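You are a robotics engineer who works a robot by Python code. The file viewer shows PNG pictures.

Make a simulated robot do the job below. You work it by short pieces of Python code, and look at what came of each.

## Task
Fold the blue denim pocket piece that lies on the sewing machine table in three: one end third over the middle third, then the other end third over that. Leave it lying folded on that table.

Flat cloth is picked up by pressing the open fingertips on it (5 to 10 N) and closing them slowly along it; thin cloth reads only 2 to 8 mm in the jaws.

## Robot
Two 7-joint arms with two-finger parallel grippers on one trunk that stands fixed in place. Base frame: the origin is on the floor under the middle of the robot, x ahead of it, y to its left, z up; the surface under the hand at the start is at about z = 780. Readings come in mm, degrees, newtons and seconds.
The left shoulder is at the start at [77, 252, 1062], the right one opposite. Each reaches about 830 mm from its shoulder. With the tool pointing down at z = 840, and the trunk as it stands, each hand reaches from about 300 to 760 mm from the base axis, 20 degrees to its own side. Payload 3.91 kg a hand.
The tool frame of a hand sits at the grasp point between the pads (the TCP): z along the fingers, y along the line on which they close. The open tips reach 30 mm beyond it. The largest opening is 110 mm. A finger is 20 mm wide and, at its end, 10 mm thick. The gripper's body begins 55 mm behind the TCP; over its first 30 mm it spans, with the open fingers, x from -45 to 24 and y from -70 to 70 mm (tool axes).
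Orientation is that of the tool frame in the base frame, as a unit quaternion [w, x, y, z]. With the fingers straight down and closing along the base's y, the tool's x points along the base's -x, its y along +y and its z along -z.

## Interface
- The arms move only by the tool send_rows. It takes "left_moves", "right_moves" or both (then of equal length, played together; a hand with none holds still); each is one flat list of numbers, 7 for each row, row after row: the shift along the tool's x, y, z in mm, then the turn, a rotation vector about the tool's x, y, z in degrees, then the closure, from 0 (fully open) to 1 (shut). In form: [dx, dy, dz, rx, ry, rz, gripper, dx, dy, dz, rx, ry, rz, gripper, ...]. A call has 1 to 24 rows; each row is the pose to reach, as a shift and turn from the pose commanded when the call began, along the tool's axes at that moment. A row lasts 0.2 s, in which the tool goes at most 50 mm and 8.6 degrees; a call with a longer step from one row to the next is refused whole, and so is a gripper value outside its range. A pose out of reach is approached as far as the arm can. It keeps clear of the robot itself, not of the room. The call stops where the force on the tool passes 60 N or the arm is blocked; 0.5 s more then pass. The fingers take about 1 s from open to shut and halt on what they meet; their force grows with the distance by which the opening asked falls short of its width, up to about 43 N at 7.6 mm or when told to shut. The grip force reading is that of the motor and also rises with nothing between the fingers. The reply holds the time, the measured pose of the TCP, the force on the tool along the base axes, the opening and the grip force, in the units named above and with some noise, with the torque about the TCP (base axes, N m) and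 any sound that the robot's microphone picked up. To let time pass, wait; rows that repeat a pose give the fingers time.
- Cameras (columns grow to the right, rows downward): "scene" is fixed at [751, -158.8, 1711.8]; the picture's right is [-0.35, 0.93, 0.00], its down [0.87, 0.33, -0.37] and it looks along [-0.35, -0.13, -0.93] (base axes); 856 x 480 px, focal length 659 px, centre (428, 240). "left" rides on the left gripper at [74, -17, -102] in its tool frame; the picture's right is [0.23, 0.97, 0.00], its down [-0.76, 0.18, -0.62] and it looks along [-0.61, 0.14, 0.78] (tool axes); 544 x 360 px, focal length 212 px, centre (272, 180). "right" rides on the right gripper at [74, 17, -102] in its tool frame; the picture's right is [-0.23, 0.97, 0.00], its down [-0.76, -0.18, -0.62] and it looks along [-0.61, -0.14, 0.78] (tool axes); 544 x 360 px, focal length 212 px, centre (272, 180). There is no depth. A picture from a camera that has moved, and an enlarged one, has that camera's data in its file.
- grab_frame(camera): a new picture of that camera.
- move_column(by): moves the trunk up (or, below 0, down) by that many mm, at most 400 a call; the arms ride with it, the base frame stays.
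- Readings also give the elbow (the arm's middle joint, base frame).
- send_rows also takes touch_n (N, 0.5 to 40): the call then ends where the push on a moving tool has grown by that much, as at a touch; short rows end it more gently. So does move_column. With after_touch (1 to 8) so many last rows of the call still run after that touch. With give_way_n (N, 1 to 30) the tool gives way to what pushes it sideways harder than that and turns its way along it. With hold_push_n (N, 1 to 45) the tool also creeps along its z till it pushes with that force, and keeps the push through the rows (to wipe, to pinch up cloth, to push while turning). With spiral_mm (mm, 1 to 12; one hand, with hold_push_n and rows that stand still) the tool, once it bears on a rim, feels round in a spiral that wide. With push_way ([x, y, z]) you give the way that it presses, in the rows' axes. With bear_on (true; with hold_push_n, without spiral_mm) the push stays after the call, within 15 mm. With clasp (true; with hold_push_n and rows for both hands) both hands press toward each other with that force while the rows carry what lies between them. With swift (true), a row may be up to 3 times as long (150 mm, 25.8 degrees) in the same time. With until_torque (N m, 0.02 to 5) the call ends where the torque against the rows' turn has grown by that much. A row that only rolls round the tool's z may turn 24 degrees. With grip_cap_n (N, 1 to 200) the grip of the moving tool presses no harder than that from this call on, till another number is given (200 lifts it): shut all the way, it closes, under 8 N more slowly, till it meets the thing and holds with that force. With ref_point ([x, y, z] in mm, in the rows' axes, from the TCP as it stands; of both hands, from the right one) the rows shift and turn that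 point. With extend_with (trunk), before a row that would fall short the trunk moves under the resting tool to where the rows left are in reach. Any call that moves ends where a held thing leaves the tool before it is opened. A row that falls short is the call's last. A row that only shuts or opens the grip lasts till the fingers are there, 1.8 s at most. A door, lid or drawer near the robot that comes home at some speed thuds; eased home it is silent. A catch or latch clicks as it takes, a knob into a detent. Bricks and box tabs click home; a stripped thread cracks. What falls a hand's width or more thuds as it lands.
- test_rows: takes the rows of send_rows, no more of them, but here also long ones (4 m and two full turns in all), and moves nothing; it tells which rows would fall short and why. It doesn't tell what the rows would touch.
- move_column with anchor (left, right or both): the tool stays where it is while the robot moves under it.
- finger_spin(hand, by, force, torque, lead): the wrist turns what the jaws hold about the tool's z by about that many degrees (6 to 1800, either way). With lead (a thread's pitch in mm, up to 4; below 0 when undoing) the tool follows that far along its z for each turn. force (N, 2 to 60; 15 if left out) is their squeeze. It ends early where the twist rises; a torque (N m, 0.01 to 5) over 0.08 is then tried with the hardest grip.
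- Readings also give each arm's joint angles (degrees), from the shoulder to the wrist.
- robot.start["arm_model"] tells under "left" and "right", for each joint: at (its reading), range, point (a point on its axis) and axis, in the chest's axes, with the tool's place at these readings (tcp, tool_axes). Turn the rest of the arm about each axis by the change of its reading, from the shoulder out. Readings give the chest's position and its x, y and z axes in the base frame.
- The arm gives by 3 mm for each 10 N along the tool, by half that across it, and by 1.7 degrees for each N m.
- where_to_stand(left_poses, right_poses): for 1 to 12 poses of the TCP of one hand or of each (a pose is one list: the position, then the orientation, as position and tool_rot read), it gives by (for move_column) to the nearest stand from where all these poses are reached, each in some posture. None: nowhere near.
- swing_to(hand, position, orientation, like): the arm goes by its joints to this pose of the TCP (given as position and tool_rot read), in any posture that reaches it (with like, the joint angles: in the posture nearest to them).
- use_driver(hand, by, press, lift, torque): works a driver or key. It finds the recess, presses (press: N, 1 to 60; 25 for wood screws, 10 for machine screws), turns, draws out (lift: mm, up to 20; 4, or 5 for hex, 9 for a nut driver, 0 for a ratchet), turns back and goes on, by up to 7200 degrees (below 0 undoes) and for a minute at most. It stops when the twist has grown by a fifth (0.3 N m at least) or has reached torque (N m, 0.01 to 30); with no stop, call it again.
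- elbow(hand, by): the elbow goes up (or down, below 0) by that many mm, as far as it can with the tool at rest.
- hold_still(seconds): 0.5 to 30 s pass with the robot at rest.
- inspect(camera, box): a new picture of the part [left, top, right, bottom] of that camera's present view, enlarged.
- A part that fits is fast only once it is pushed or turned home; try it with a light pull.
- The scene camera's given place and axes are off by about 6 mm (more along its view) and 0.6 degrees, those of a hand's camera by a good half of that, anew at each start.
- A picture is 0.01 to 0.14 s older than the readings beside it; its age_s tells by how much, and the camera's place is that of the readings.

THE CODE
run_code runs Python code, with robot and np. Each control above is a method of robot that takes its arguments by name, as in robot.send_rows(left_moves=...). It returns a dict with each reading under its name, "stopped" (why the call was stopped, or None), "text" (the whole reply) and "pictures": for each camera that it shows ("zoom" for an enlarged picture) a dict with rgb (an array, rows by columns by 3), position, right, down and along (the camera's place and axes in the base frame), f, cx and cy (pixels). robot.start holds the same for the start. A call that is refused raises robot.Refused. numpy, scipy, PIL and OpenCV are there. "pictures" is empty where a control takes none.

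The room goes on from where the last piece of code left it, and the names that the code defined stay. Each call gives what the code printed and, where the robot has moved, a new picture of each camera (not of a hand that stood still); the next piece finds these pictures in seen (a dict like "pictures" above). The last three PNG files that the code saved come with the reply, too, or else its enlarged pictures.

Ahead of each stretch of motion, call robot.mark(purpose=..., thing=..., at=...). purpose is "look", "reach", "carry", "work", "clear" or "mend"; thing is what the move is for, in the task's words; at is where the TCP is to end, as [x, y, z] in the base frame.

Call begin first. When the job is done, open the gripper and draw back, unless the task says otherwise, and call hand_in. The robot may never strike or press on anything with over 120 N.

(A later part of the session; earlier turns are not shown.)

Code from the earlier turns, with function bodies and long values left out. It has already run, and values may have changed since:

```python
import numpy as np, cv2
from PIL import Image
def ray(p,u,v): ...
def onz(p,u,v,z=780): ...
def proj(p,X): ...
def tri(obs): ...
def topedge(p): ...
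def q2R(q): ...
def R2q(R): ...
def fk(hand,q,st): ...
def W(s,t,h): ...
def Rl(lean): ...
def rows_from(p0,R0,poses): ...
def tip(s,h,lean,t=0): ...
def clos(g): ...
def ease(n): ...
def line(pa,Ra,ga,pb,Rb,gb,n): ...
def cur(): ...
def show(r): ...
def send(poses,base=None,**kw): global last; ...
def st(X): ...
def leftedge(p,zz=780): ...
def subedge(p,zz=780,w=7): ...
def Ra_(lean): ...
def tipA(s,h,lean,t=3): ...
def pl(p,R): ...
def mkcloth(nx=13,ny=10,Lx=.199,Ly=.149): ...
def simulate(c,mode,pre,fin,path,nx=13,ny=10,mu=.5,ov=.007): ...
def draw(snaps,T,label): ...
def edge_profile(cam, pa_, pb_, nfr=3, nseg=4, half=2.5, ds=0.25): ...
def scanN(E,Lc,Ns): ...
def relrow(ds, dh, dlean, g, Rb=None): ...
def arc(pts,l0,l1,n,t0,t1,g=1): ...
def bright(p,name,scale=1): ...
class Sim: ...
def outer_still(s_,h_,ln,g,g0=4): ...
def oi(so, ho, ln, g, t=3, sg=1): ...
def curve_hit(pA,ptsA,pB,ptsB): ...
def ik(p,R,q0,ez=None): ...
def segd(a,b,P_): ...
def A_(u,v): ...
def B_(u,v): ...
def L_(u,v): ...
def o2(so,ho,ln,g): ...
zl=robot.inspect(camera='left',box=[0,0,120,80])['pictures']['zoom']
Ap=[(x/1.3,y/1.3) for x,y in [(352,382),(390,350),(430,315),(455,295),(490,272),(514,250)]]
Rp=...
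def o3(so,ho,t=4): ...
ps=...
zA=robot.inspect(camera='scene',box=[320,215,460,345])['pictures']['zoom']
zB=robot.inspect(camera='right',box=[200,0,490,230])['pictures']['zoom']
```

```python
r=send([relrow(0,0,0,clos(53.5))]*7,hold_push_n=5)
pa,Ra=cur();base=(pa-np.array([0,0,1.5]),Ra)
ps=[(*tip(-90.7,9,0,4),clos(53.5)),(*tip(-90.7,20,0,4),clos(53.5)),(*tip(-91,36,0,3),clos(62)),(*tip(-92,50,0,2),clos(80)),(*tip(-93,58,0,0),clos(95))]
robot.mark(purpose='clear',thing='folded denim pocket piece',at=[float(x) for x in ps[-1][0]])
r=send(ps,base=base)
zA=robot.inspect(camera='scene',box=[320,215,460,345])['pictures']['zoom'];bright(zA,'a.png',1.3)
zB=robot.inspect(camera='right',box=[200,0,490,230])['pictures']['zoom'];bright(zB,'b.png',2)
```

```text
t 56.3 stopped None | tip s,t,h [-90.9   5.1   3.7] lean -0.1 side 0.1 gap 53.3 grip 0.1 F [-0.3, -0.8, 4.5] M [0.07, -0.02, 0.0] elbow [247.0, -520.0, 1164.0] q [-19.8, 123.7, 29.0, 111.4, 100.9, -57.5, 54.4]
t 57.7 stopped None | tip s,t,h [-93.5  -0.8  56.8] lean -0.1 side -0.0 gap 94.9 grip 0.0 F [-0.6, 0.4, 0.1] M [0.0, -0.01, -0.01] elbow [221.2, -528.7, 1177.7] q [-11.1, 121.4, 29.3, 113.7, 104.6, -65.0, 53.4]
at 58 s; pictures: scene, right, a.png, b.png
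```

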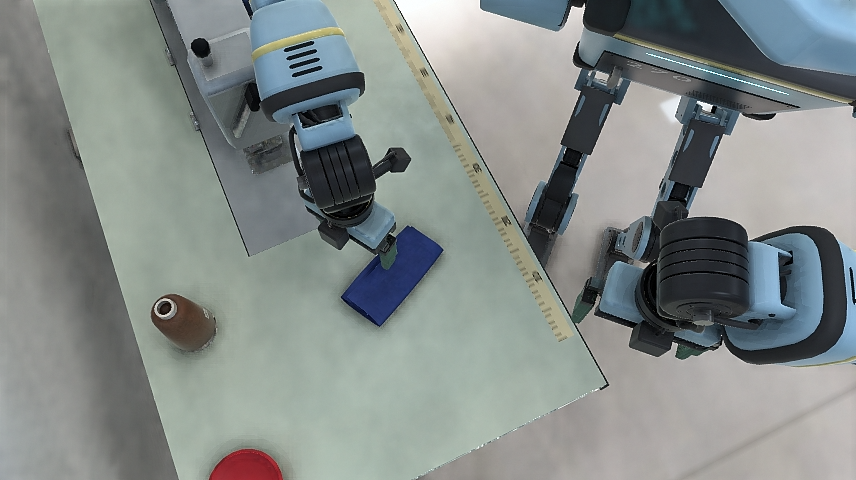

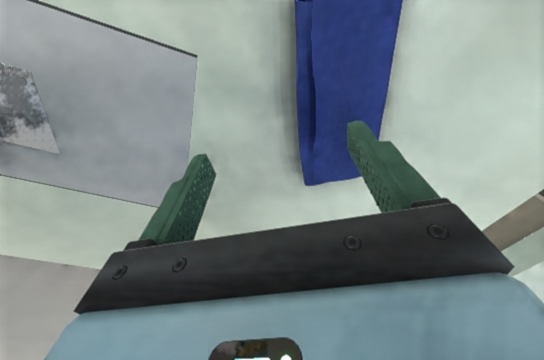

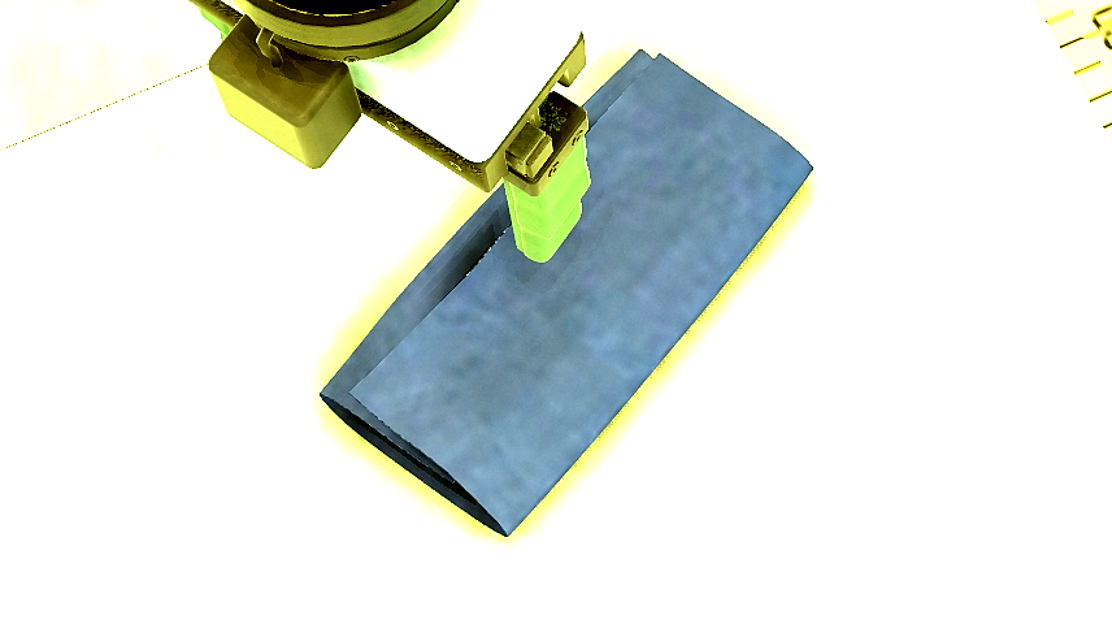

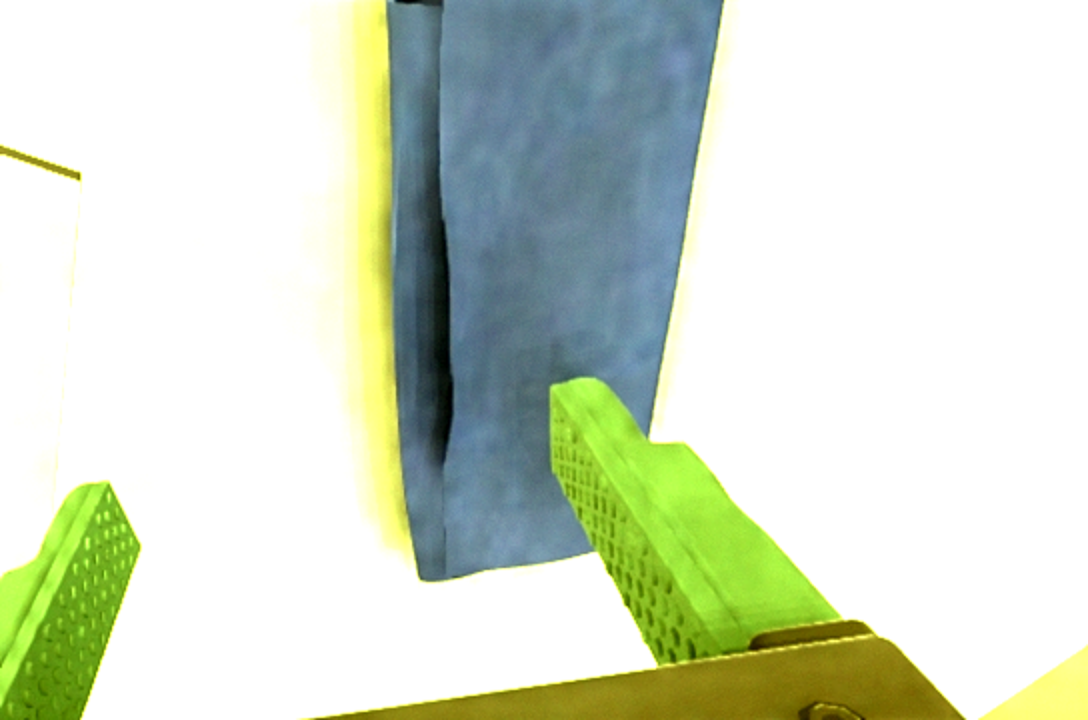

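```python
f1=[st(onz(*A_(*uv),786)) for uv in [(320,395),(400,296),(470,219),(640,49)]];f2=[st(onz(*A_(*uv),786)) for uv in [(508,537),(590,447),(660,365),(813,167)]]
print('first fold',[x.tolist() for x in f1]);print('second fold',[x.tolist() for x in f2])
Ap=[(x/1.3,y/1.3) for x,y in [(349,394),(400,342),(440,303),(470,272),(505,232),(600,122),(659,54)]]
Rp=[(x/2,y/2) for x,y in [(443,-30),(443,0),(440,150),(449,260),(452,350),(453,420),(443,475),(443,578)]]
for o in curve_hit(zA,Ap,zB,Rp): print(o)
z=robot.inspect(camera='scene',box=[335,285,400,335])['pictures']['zoom'];bright(z,'a.png',1.3)
z=robot.inspect(camera='right',box=[280,0,420,92])['pictures']['zoom'];bright(z,'b.png',2)
```

```text
first fold [[-80.4, 74.0, 6.0], [-79.3, 34.8, 6.0], [-76.4, 2.2, 6.0], [-65.8, -74.6, 6.0]]
second fold [[-7.2, 77.4, 6.0], [-3.1, 40.9, 6.0], [-0.5, 7.7, 6.0], [1.9, -72.4, 6.0]]
([-68.8, 71.0, 19.9], 0.7)
([-66.1, 49.8, 21.5], 0.1)
([-63.8, 32.8, 20.5], 0.0)
([-61.4, 20.2, 23.3], 0.1)
([-59.2, 5.0, 27.6], 0.0)
([-56.1, -40.7, 27.7], 0.1)
([-53.6, -68.5, 30.1], 0.0)
at 58 s; pictures: a.png, b.png
```

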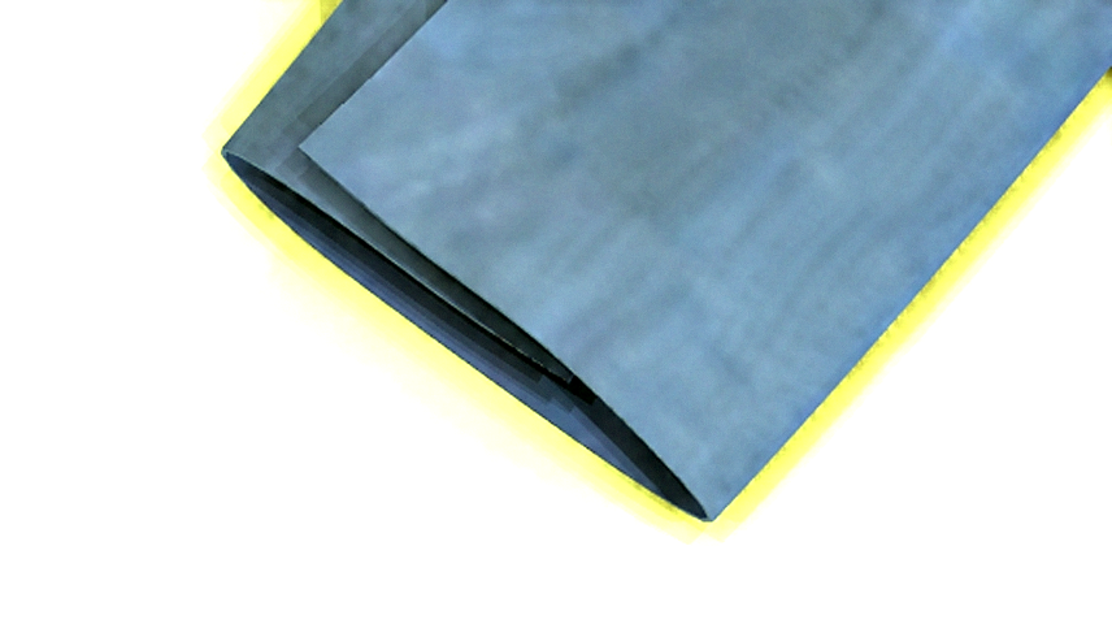

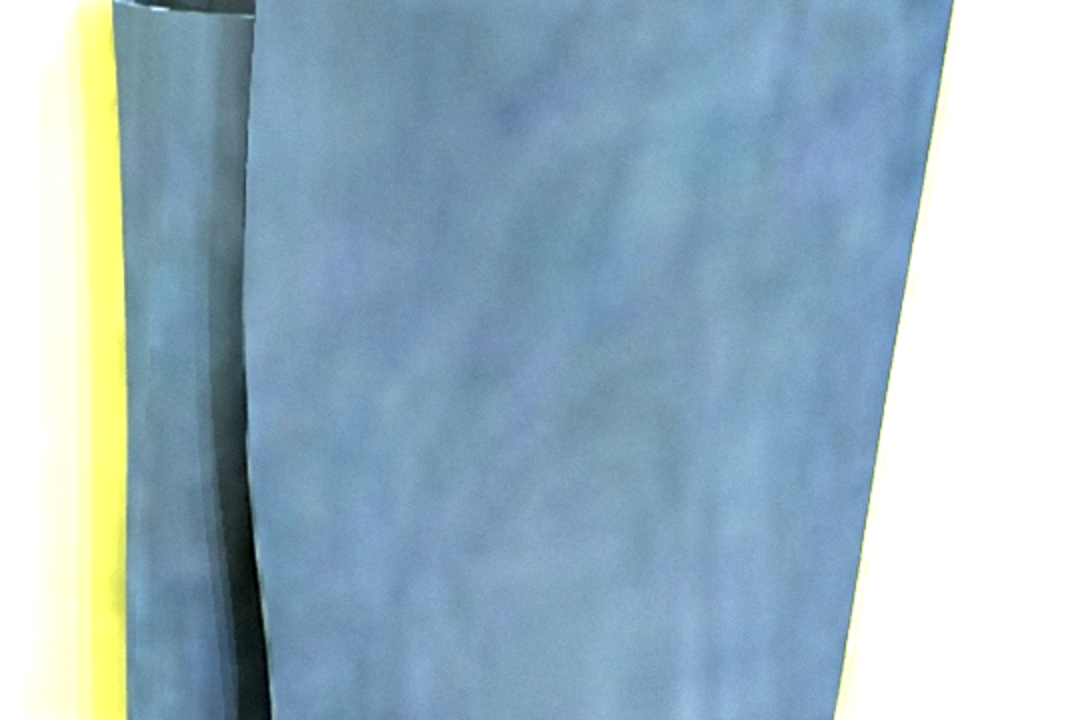

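```python
def o4(so,ho,g,t=40): return oi(so,ho,0,g,t=t,sg=-1)
pa,Ra=cur();pb,Rb,gb=o4(-12,27,61.5)
robot.mark(purpose='mend',thing='roll the first fold of the denim pocket piece back to the third',at=[float(x) for x in o4(-12,5.5,61.5)[0]])
r=send(line(pa,Ra,clos(95),pb,Rb,gb,5))
zA=robot.inspect(camera='scene',box=[320,215,460,345])['pictures']['zoom'];bright(zA,'a.png',1.3)
zB=robot.inspect(camera='right',box=[180,60,380,220])['pictures']['zoom'];bright(zB,'b.png',2)
```

```text
t 59.2 stopped None | tip s,t,h [-42.2  39.6  26.4] lean 0.0 side -0.1 gap 61.7 grip 0.0 F [-0.2, 0.0, 0.4] M [0.02, 0.0, 0.02] elbow [286.8, -481.9, 1178.2] q [-23.3, 133.2, 34.9, 103.7, 108.7, -58.8, 53.6]
at 59 s; pictures: scene, right, a.png, b.png
```

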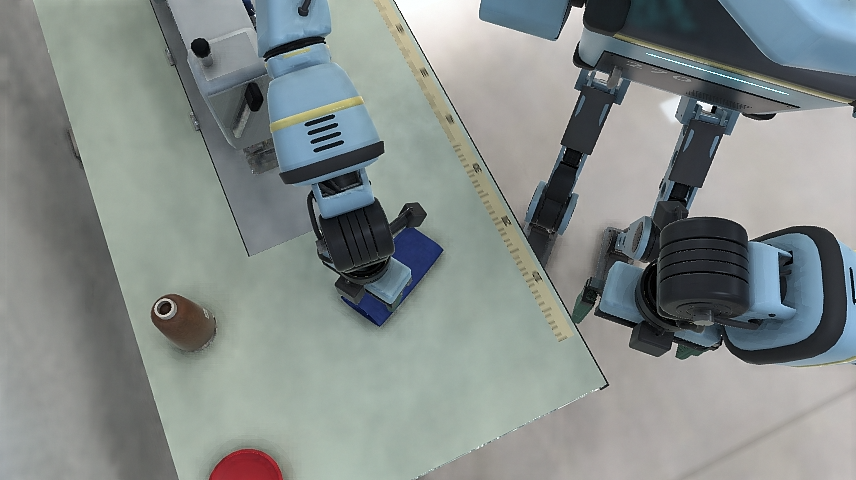

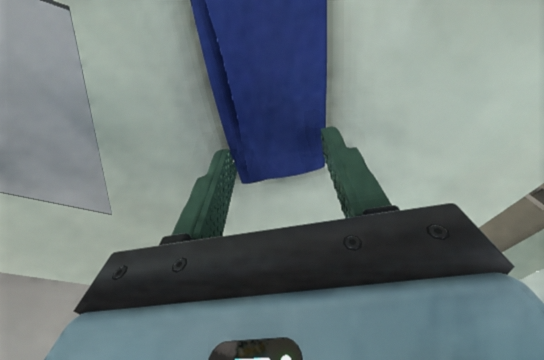

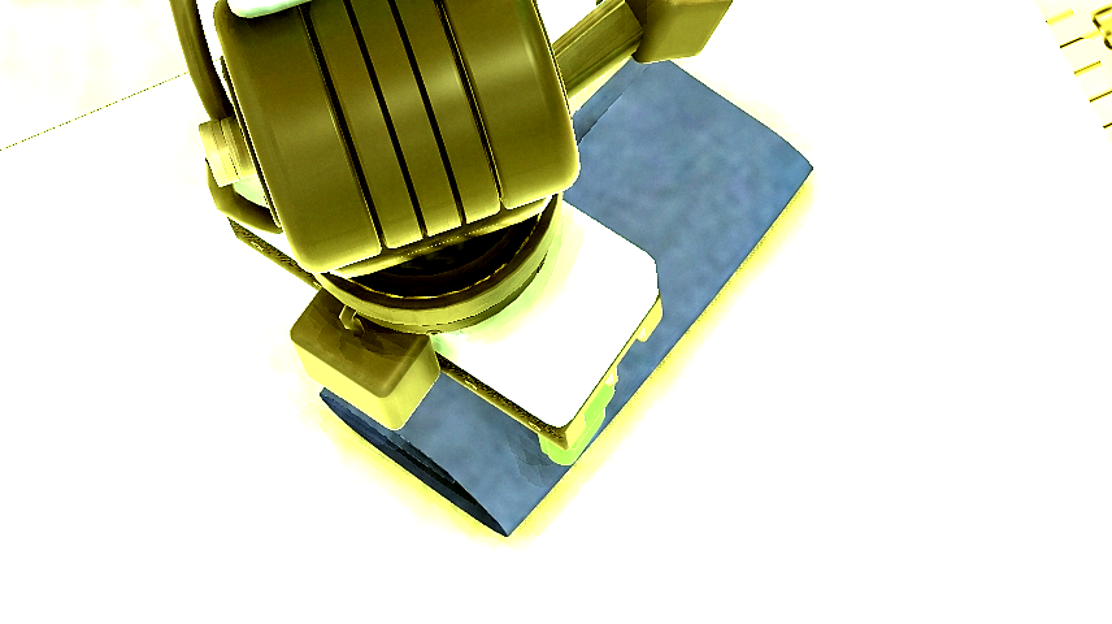

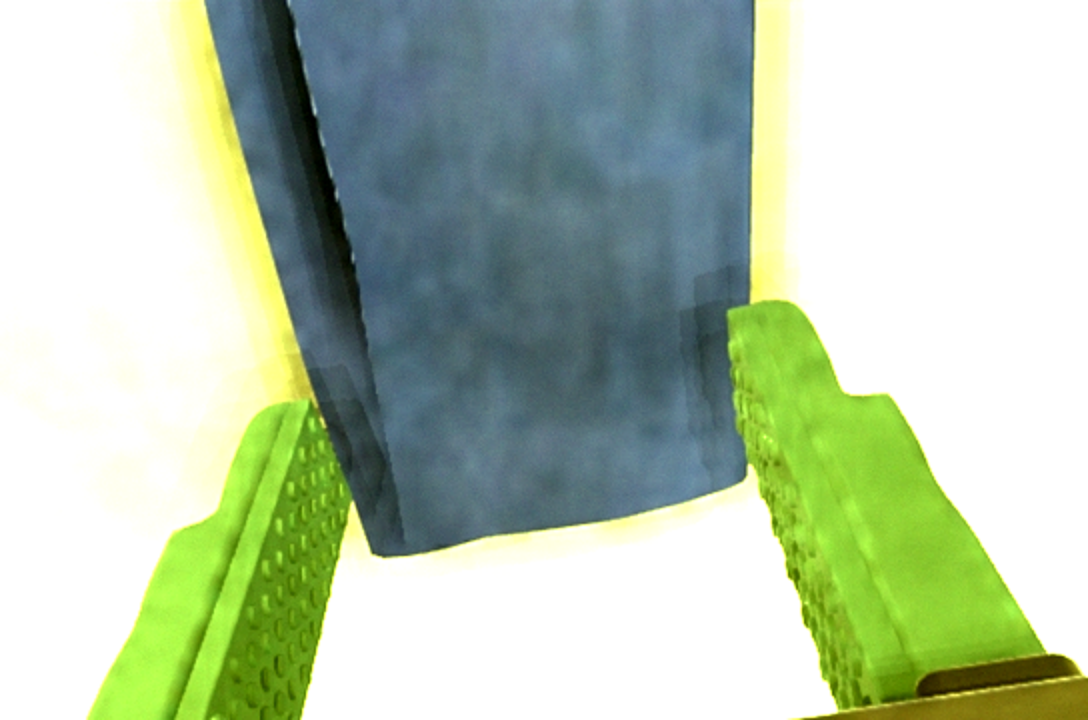

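```python
for uv in [(260,230),(300,365),(330,450)]: print('nose1',st(onz(*B_(*uv),785)))
for uv in [(340,200),(366,330),(385,430),(405,540)]: print('top edge',st(onz(*B_(*uv),794)),st(onz(*B_(*uv),800)))
for uv in [(752,100),(750,290),(746,478)]: print('nose2',st(onz(*B_(*uv),785)))
```

```text
nose1 [-78.   10.9   5. ]
nose1 [-80.3  35.6   5. ]
nose1 [-81.2  53.9   5. ]
top edge [-61.4   6.5  14. ] [-59.9   4.7  20. ]
top edge [-64.2  27.7  14. ] [-62.6  25.1  20. ]
top edge [-67.   46.8  14. ] [-65.3  43.4  20. ]
top edge [-70.7  71.5  14. ] [-68.8  67.1  20. ]
nose2 [1.8 8.7 5. ]
nose2 [-0.6 39.1  5. ]
nose2 [-4.1 78.2  5. ]
at 59 s; pictures: none, as the robot has not moved
```

```python
ps=[o4(-11.5,21,61.7),o4(-11.5,14,61.7),o4(-11.5,9,61.7),o4(-11.5,6,61.7),o4(-11.5,5.3,61.7),o4(-11.5,5.3,58.3),o4(-11.5,5.3,55),o4(-11.5,5.5,51.7),o4(-11.5,5.8,48.4)]
r=send(ps)
zA=robot.inspect(camera='scene',box=[335,275,410,335])['pictures']['zoom'];bright(zA,'a.png',1.3)
zB=robot.inspect(camera='right',box=[160,0,450,230])['pictures']['zoom'];bright(zB,'b.png',2)
```

```text
t 61.4 stopped None | tip s,t,h [-35.9  38.2   5.5] lean 0.5 side 0.1 gap 47.8 grip 0.0 F [-0.6, 0.1, 1.7] M [0.0, 0.01, 0.03] elbow [299.9, -473.6, 1170.2] q [-26.2, 135.0, 34.7, 103.0, 107.4, -56.1, 55.6]
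at 61 s; pictures: scene, right, a.png, b.png
```

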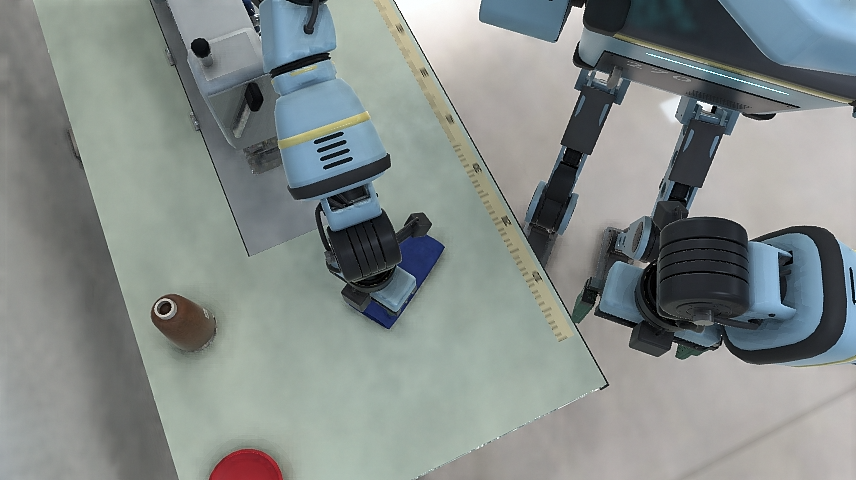

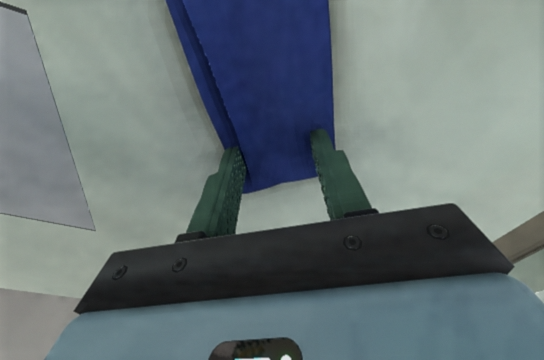

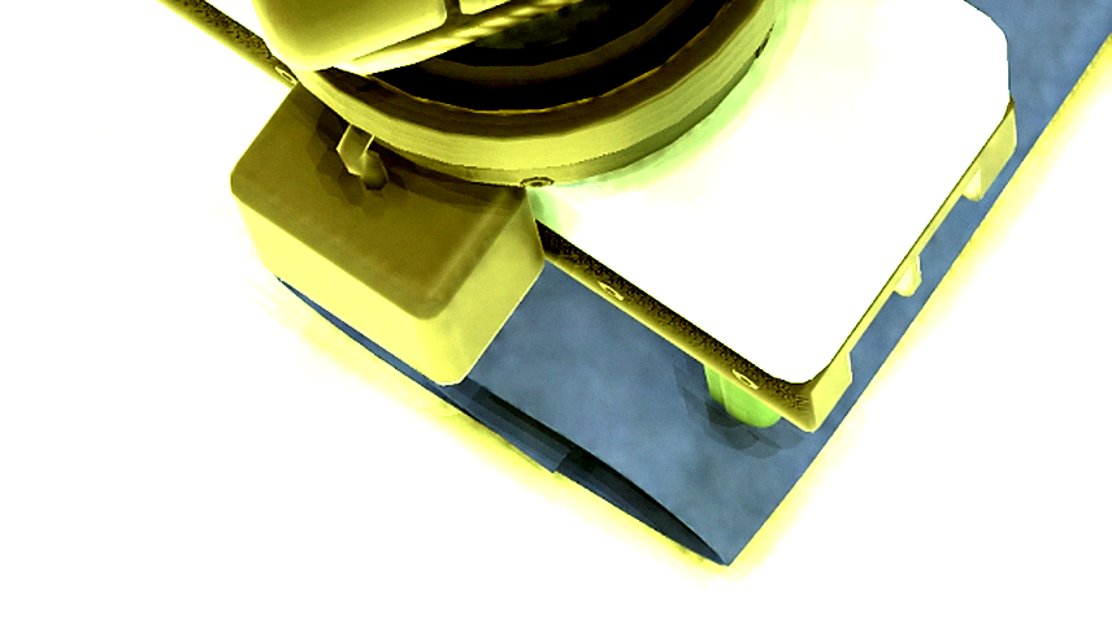

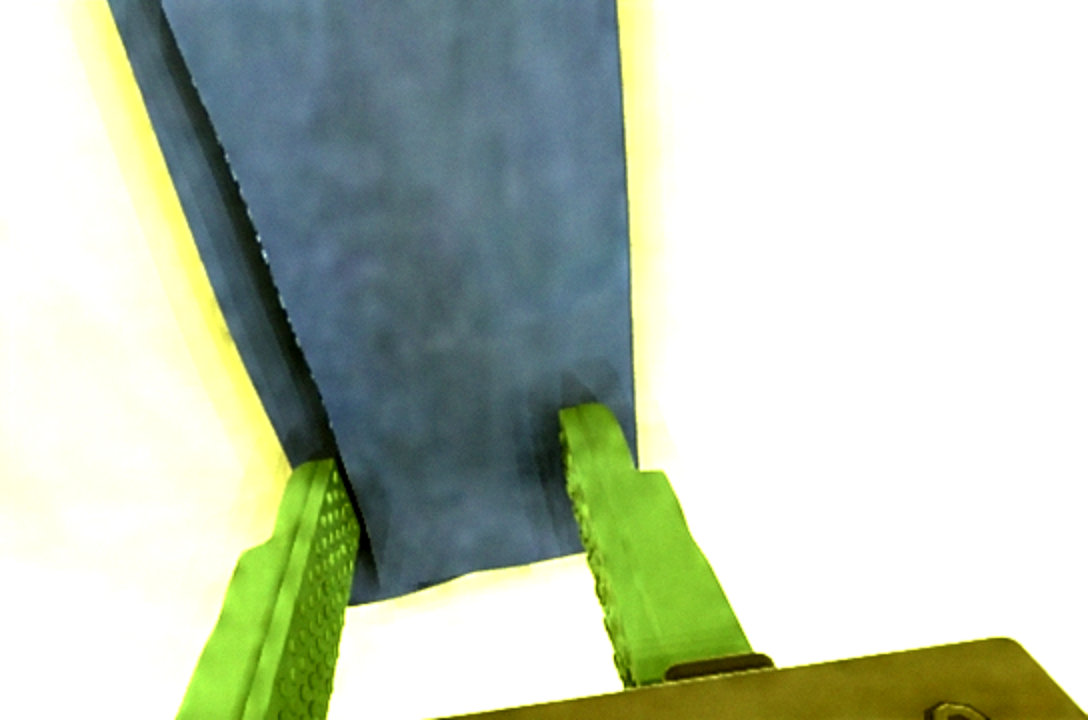

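```python
for uv in [(110,5),(200,270),(290,460),(350,603)]: print('nose1',st(onz(*B_(*uv),784)))
for uv in [(163,5),(260,240),(335,450),(380,590)]: print('top edge',st(onz(*B_(*uv),793)))
for uv in [(617,5),(630,250),(637,465)]: print('nose2',st(onz(*B_(*uv),784)))
print('scene nose2 far',st(onz(*A_(727,566),785)),'inner corner',st(onz(*A_(555,472),787)),'near',st(onz(seen['scene'],445,247,785)))
```

```text
nose1 [-67.3 -49.1   4. ]
nose1 [-71.1 -10.4   4. ]
nose1 [-69.5  32.    4. ]
nose1 [-69.8  76.9   4. ]
top edge [-56.5 -46.3  13. ]
top edge [-55.2 -14.2  13. ]
top edge [-55.9  27.4  13. ]
top edge [-57.8  66.9  13. ]
nose2 [  8.4 -31.2   4. ]
nose2 [8.4 4.5 4. ]
nose2 [ 7.3 51.2  4. ]
scene nose2 far [ 5.4 73.   5. ] inner corner [-21.6  76.    7. ] near [  1.1 -77.8   5. ]
at 61 s; pictures: none, as the robot has not moved
```

```python
ps=[(*tip(-35.9,10,0.5,38.2),clos(47.8)),(*tip(-35.9,19,1,38),clos(47.8)),(*tip(-35,27,2.5,34),clos(62)),(*tip(-34,30,4.5,27),clos(80)),(*tip(-33,29,6,22),clos(92))]
robot.mark(purpose='mend',thing='roll the first fold of the denim pocket piece back to the third',at=[float(x) for x in tip(-33,6,6,22)[0]])
r=send(ps)
zA=robot.inspect(camera='scene',box=[335,275,410,335])['pictures']['zoom'];bright(zA,'a.png',1.3)
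zB=robot.inspect(camera='right',box=[160,0,450,230])['pictures']['zoom'];bright(zB,'b.png',2)
zC=robot.inspect(camera='right',box=[225,150,345,230])['pictures']['zoom'];bright(zC,'c.png',2)
```

```text
t 62.8 stopped None | tip s,t,h [-31.3  22.9  29.9] lean 5.5 side -0.0 gap 91.8 grip 0.0 F [0.1, 0.2, 0.6] M [-0.02, -0.01, 0.01] elbow [297.5, -471.2, 1181.5] q [-24.2, 135.6, 37.6, 106.9, 104.2, -63.4, 61.9]
at 63 s; pictures: scene, right, a.png, b.png, c.png
```

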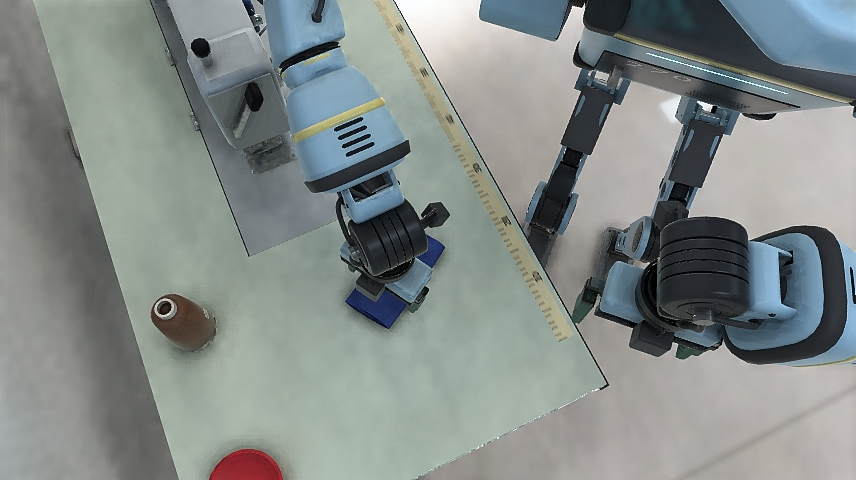

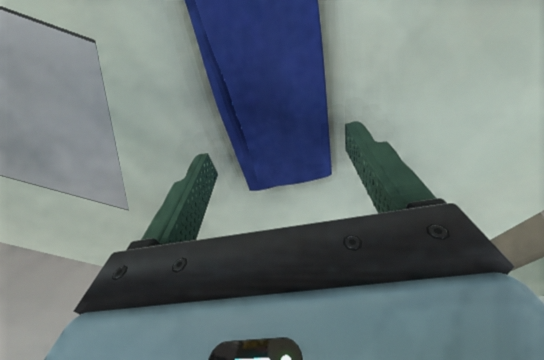

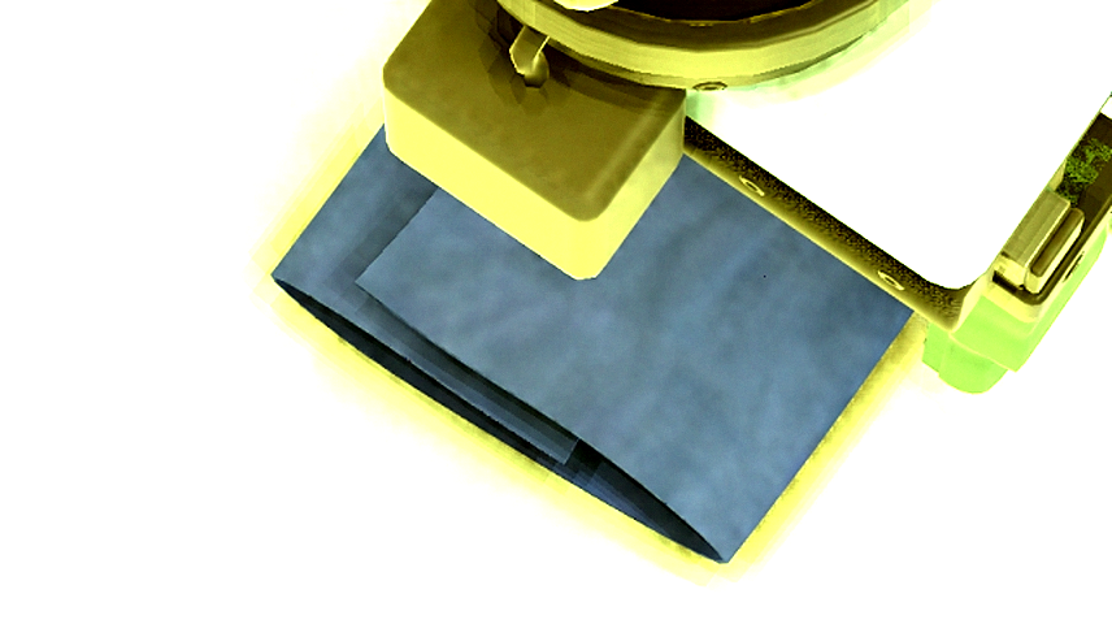

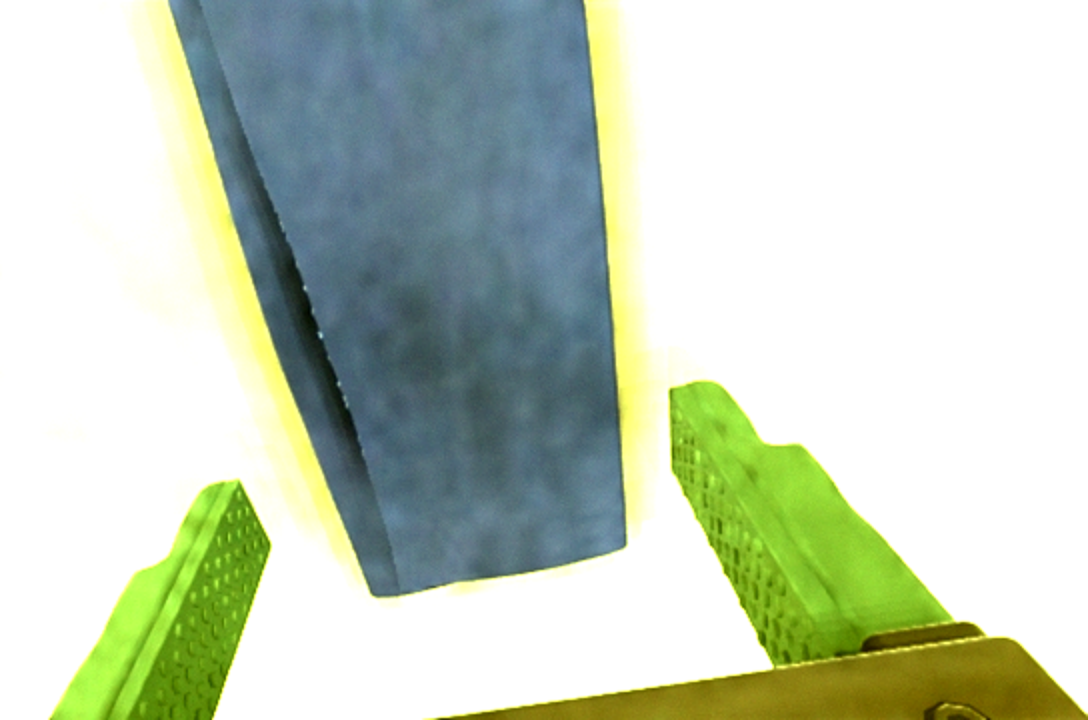

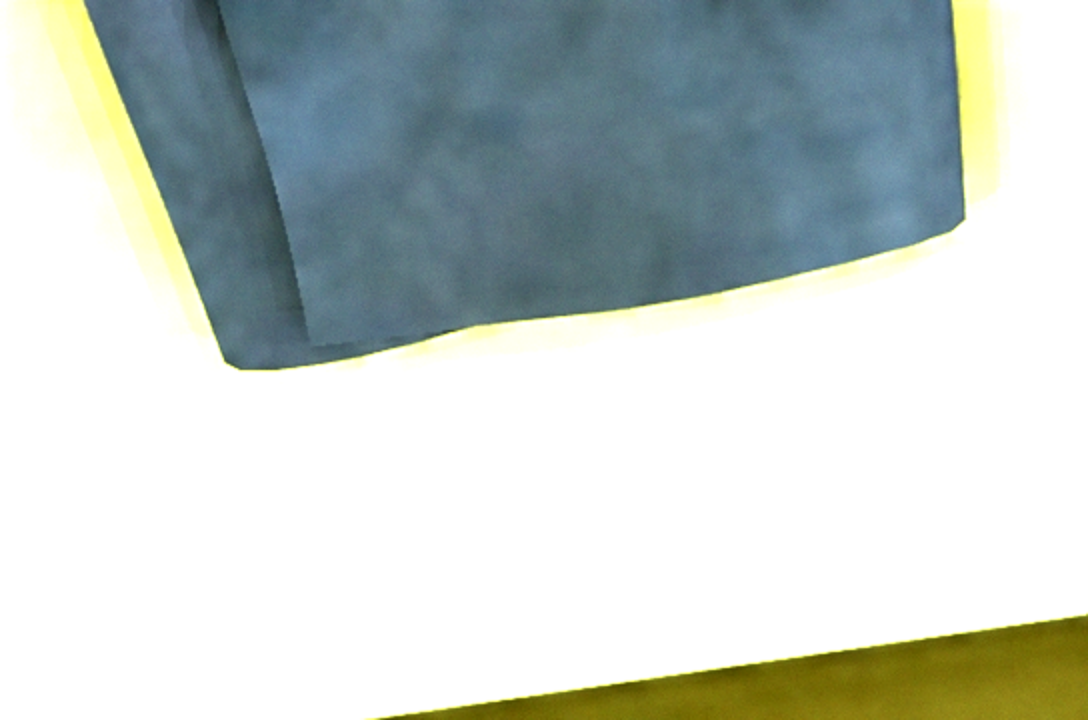

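```python
def C_(u,v): return (zC,u/2,v/2)
for nm,a,b in (('nose1',(271,275),(228,363)),('nose2',(726,562),(964,220)),('top corner',(356,283),(312,345))):
    X,e=tri([A_(*a),C_(*b)]);print(nm,st(X),e)
print('inner corner',st(onz(*A_(568,463),787)))
for uv in [(170,5),(232,220),(290,410),(340,520)]: print('nose1',st(onz(*B_(*uv),785)),st(onz(*B_(*uv),792)))
for uv in [(203,5),(280,215),(340,385),(375,490)]: print('top edge',st(onz(*B_(*uv),796)))
for uv in [(584,5),(606,230),(618,400),(625,540)]: print('nose2',st(onz(*B_(*uv),785)))
```

```text
nose1 [-69.9  76.4  11.6] [0.1, 0.1]
nose2 [ 6.5 72.7  7.1] [1.2, 1.2]
top corner [-58.4  71.3  16. ] [0.1, 0.1]
inner corner [-20.9  73.9   7. ]
nose1 [-66.8 -66.7   5. ] [-63.9 -66.   12. ]
nose1 [-70.8 -30.5   5. ] [-67.8 -31.4  12. ]
nose1 [-75.   15.1   5. ] [-71.8  12.1  12. ]
nose1 [-73.4  51.4   5. ] [-70.2  46.8  12. ]
top edge [-56.6 -64.2  16. ]
top edge [-55.8 -30.7  16. ]
top edge [-55.6   6.5  16. ]
top edge [-55.9  36.3  16. ]
nose2 [  7.1 -49.3   5. ]
nose2 [  8.1 -11.7   5. ]
nose2 [ 8.  27.6  5. ]
nose2 [ 7.2 71.6  5. ]
at 63 s; pictures: none, as the robot has not moved
```

```python
def o5(g,hm,so=10.,ho=3.,t=23): return oi(so,ho,float(np.degrees(np.arcsin((hm-ho)/g))),g,t=t,sg=-1)
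ps=[o5(92,28,13,20),o5(92,18,12.5,11.5),o5(92,10.5,12,5.5),o5(92,7.5,11.5,3),o5(87,7,10.5),o5(83,7.5),o5(79.5,9.5),o5(76,11.5),o5(72.5,13),o5(69,13.5)]
r=send(ps)
zA=robot.inspect(camera='scene',box=[335,275,410,335])['pictures']['zoom'];bright(zA,'a.png',1.3)
zB=robot.inspect(camera='right',box=[160,0,450,230])['pictures']['zoom'];bright(zB,'b.png',2)
```

```text
t 65.3 stopped None | tip s,t,h [-26.7  23.5   7.4] lean 8.9 side 0.1 gap 69.1 grip 0.0 F [0.2, 0.3, -0.6] M [0.01, 0.01, 0.01] elbow [313.5, -467.5, 1159.0] q [-30.5, 136.9, 41.9, 105.7, 99.3, -66.2, 65.9]
at 65 s; pictures: scene, right, a.png, b.png
```

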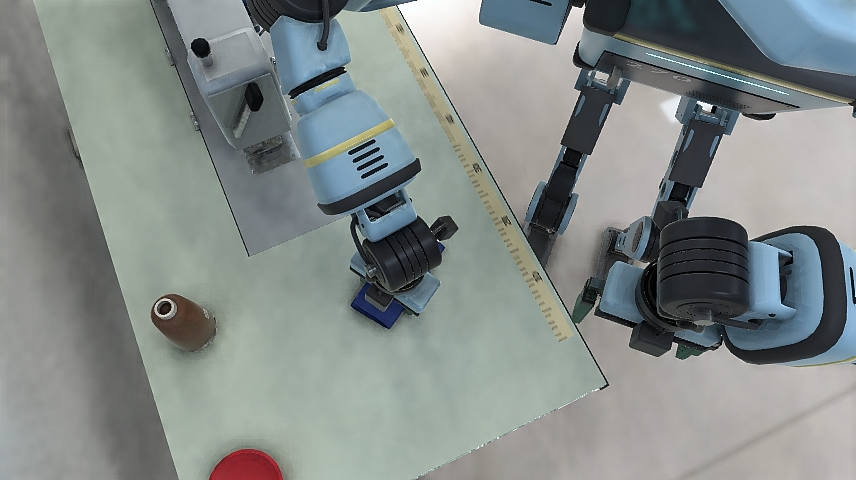

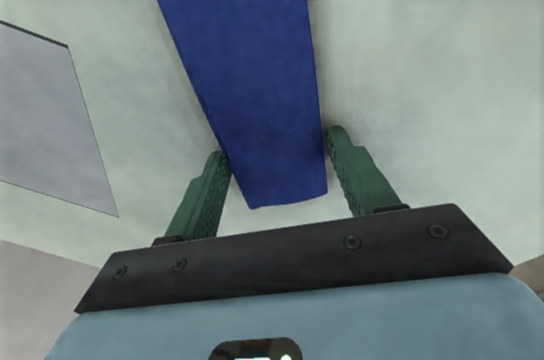

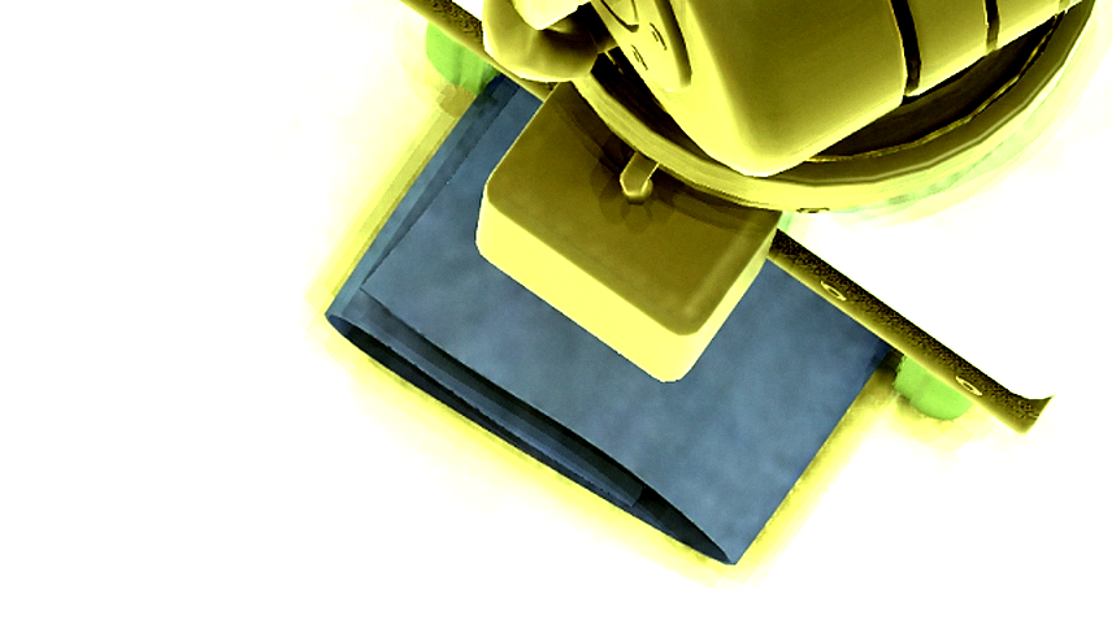

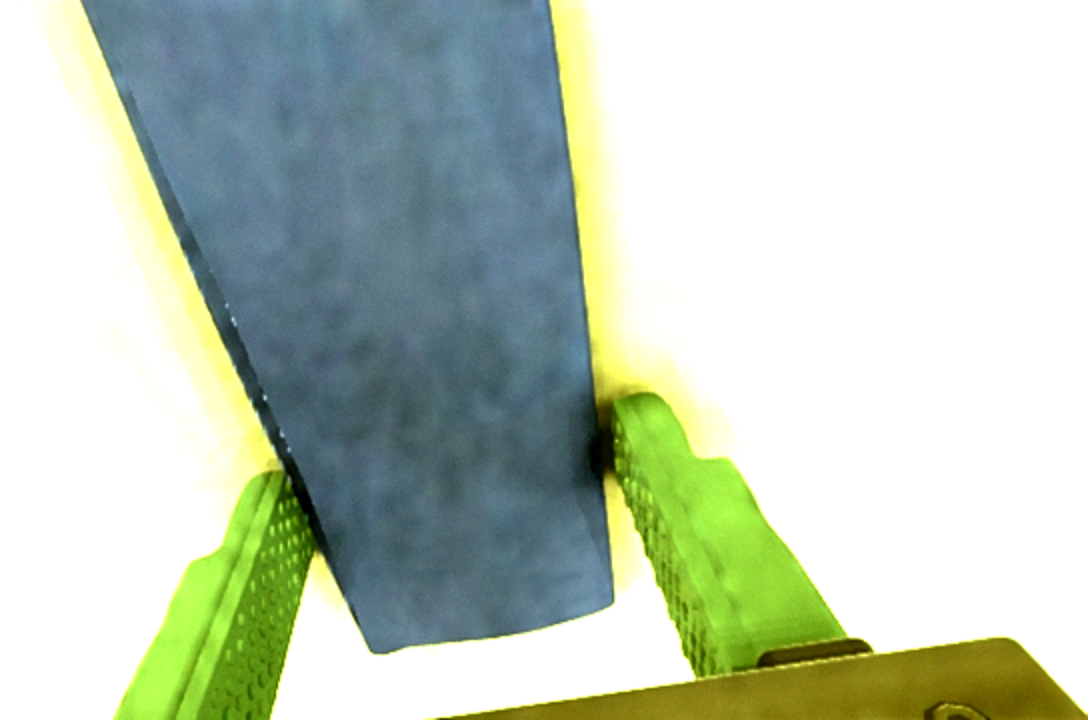

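```python
ps=[o5(65.7,13.3,7.5,2.3,23.5),o5(62.4,12.8,7.5,2.3,23.5),o5(59,11.5,7.5,2.3,23.5)]
r=send(ps)
zA=robot.inspect(camera='scene',box=[335,275,410,335])['pictures']['zoom'];bright(zA,'a.png',1.3)
zB=robot.inspect(camera='right',box=[160,0,450,230])['pictures']['zoom'];bright(zB,'b.png',2)
```

```text
t 66.2 stopped None | tip s,t,h [-21.4  22.9   7.9] lean 9.2 side -0.1 gap 59.1 grip 0.5 F [-0.2, 0.1, -0.9] M [-0.03, 0.03, 0.01] elbow [318.0, -461.8, 1156.2] q [-32.1, 137.0, 44.4, 105.3, 98.4, -68.0, 66.9]
at 66 s; pictures: scene, right, a.png, b.png
```

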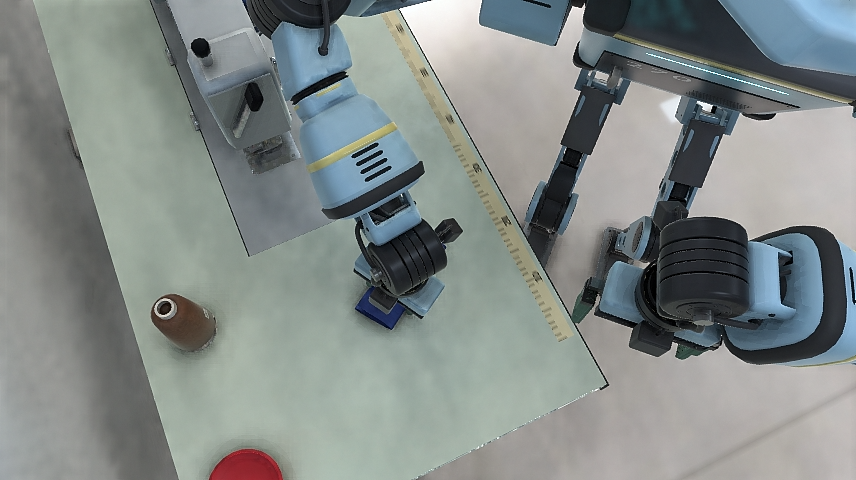

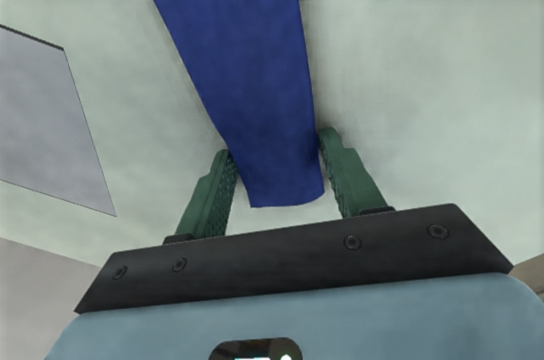

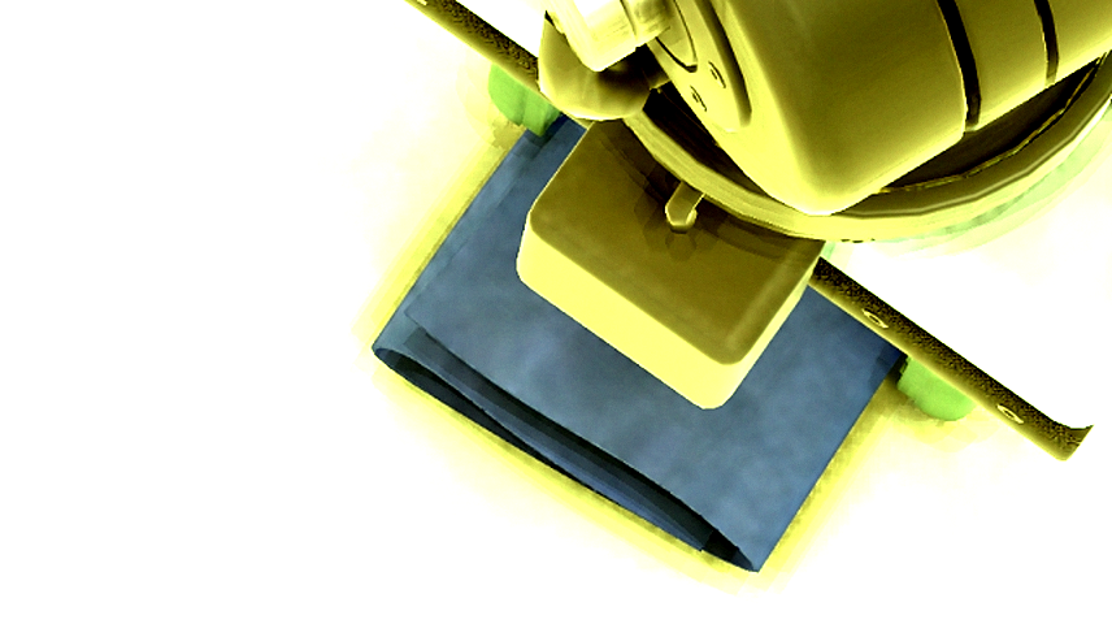

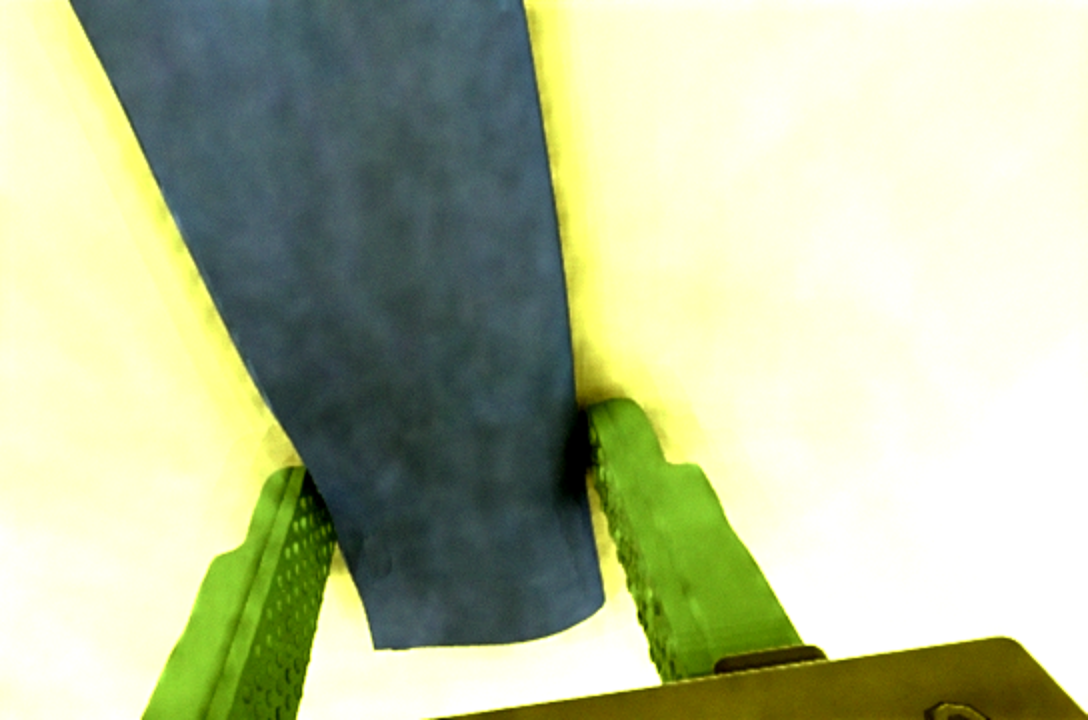

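```python
def o6(g,sm,hm,ln,t=23): return oi(sm,hm,ln,g,t=t,sg=1)
ps=[o5(56,9.5,7.7,3.0,23),o5(56,7.5,7.7,3.0,23),o6(62,-48,7.5,4),o6(69,-48,7.5,2.5),o6(75,-48,8.5,1.5),o6(79,-49.5,13,1),o6(85,-54,21,.5),o6(92,-60,33,0),o6(98,-66,46,0,t=18),o6(103,-70,56,0,t=10)]
r=send(ps)
zA=robot.inspect(camera='scene',box=[335,275,410,335])['pictures']['zoom'];bright(zA,'a.png',1.3)
zB=robot.inspect(camera='right',box=[160,0,450,230])['pictures']['zoom'];bright(zB,'b.png',2)
zC=robot.inspect(camera='right',box=[225,130,345,210])['pictures']['zoom'];bright(zC,'c.png',2)
```

```text
t 68.7 stopped None | tip s,t,h [-17.5  10.7  55.4] lean -0.1 side 0.1 gap 102.7 grip 0.0 F [0.3, 0.6, 0.0] M [-0.04, -0.04, 0.02] elbow [276.5, -500.4, 1165.2] q [-25.7, 128.5, 46.9, 110.4, 103.3, -67.8, 62.6]
at 69 s; pictures: scene, right, a.png, b.png, c.png
```

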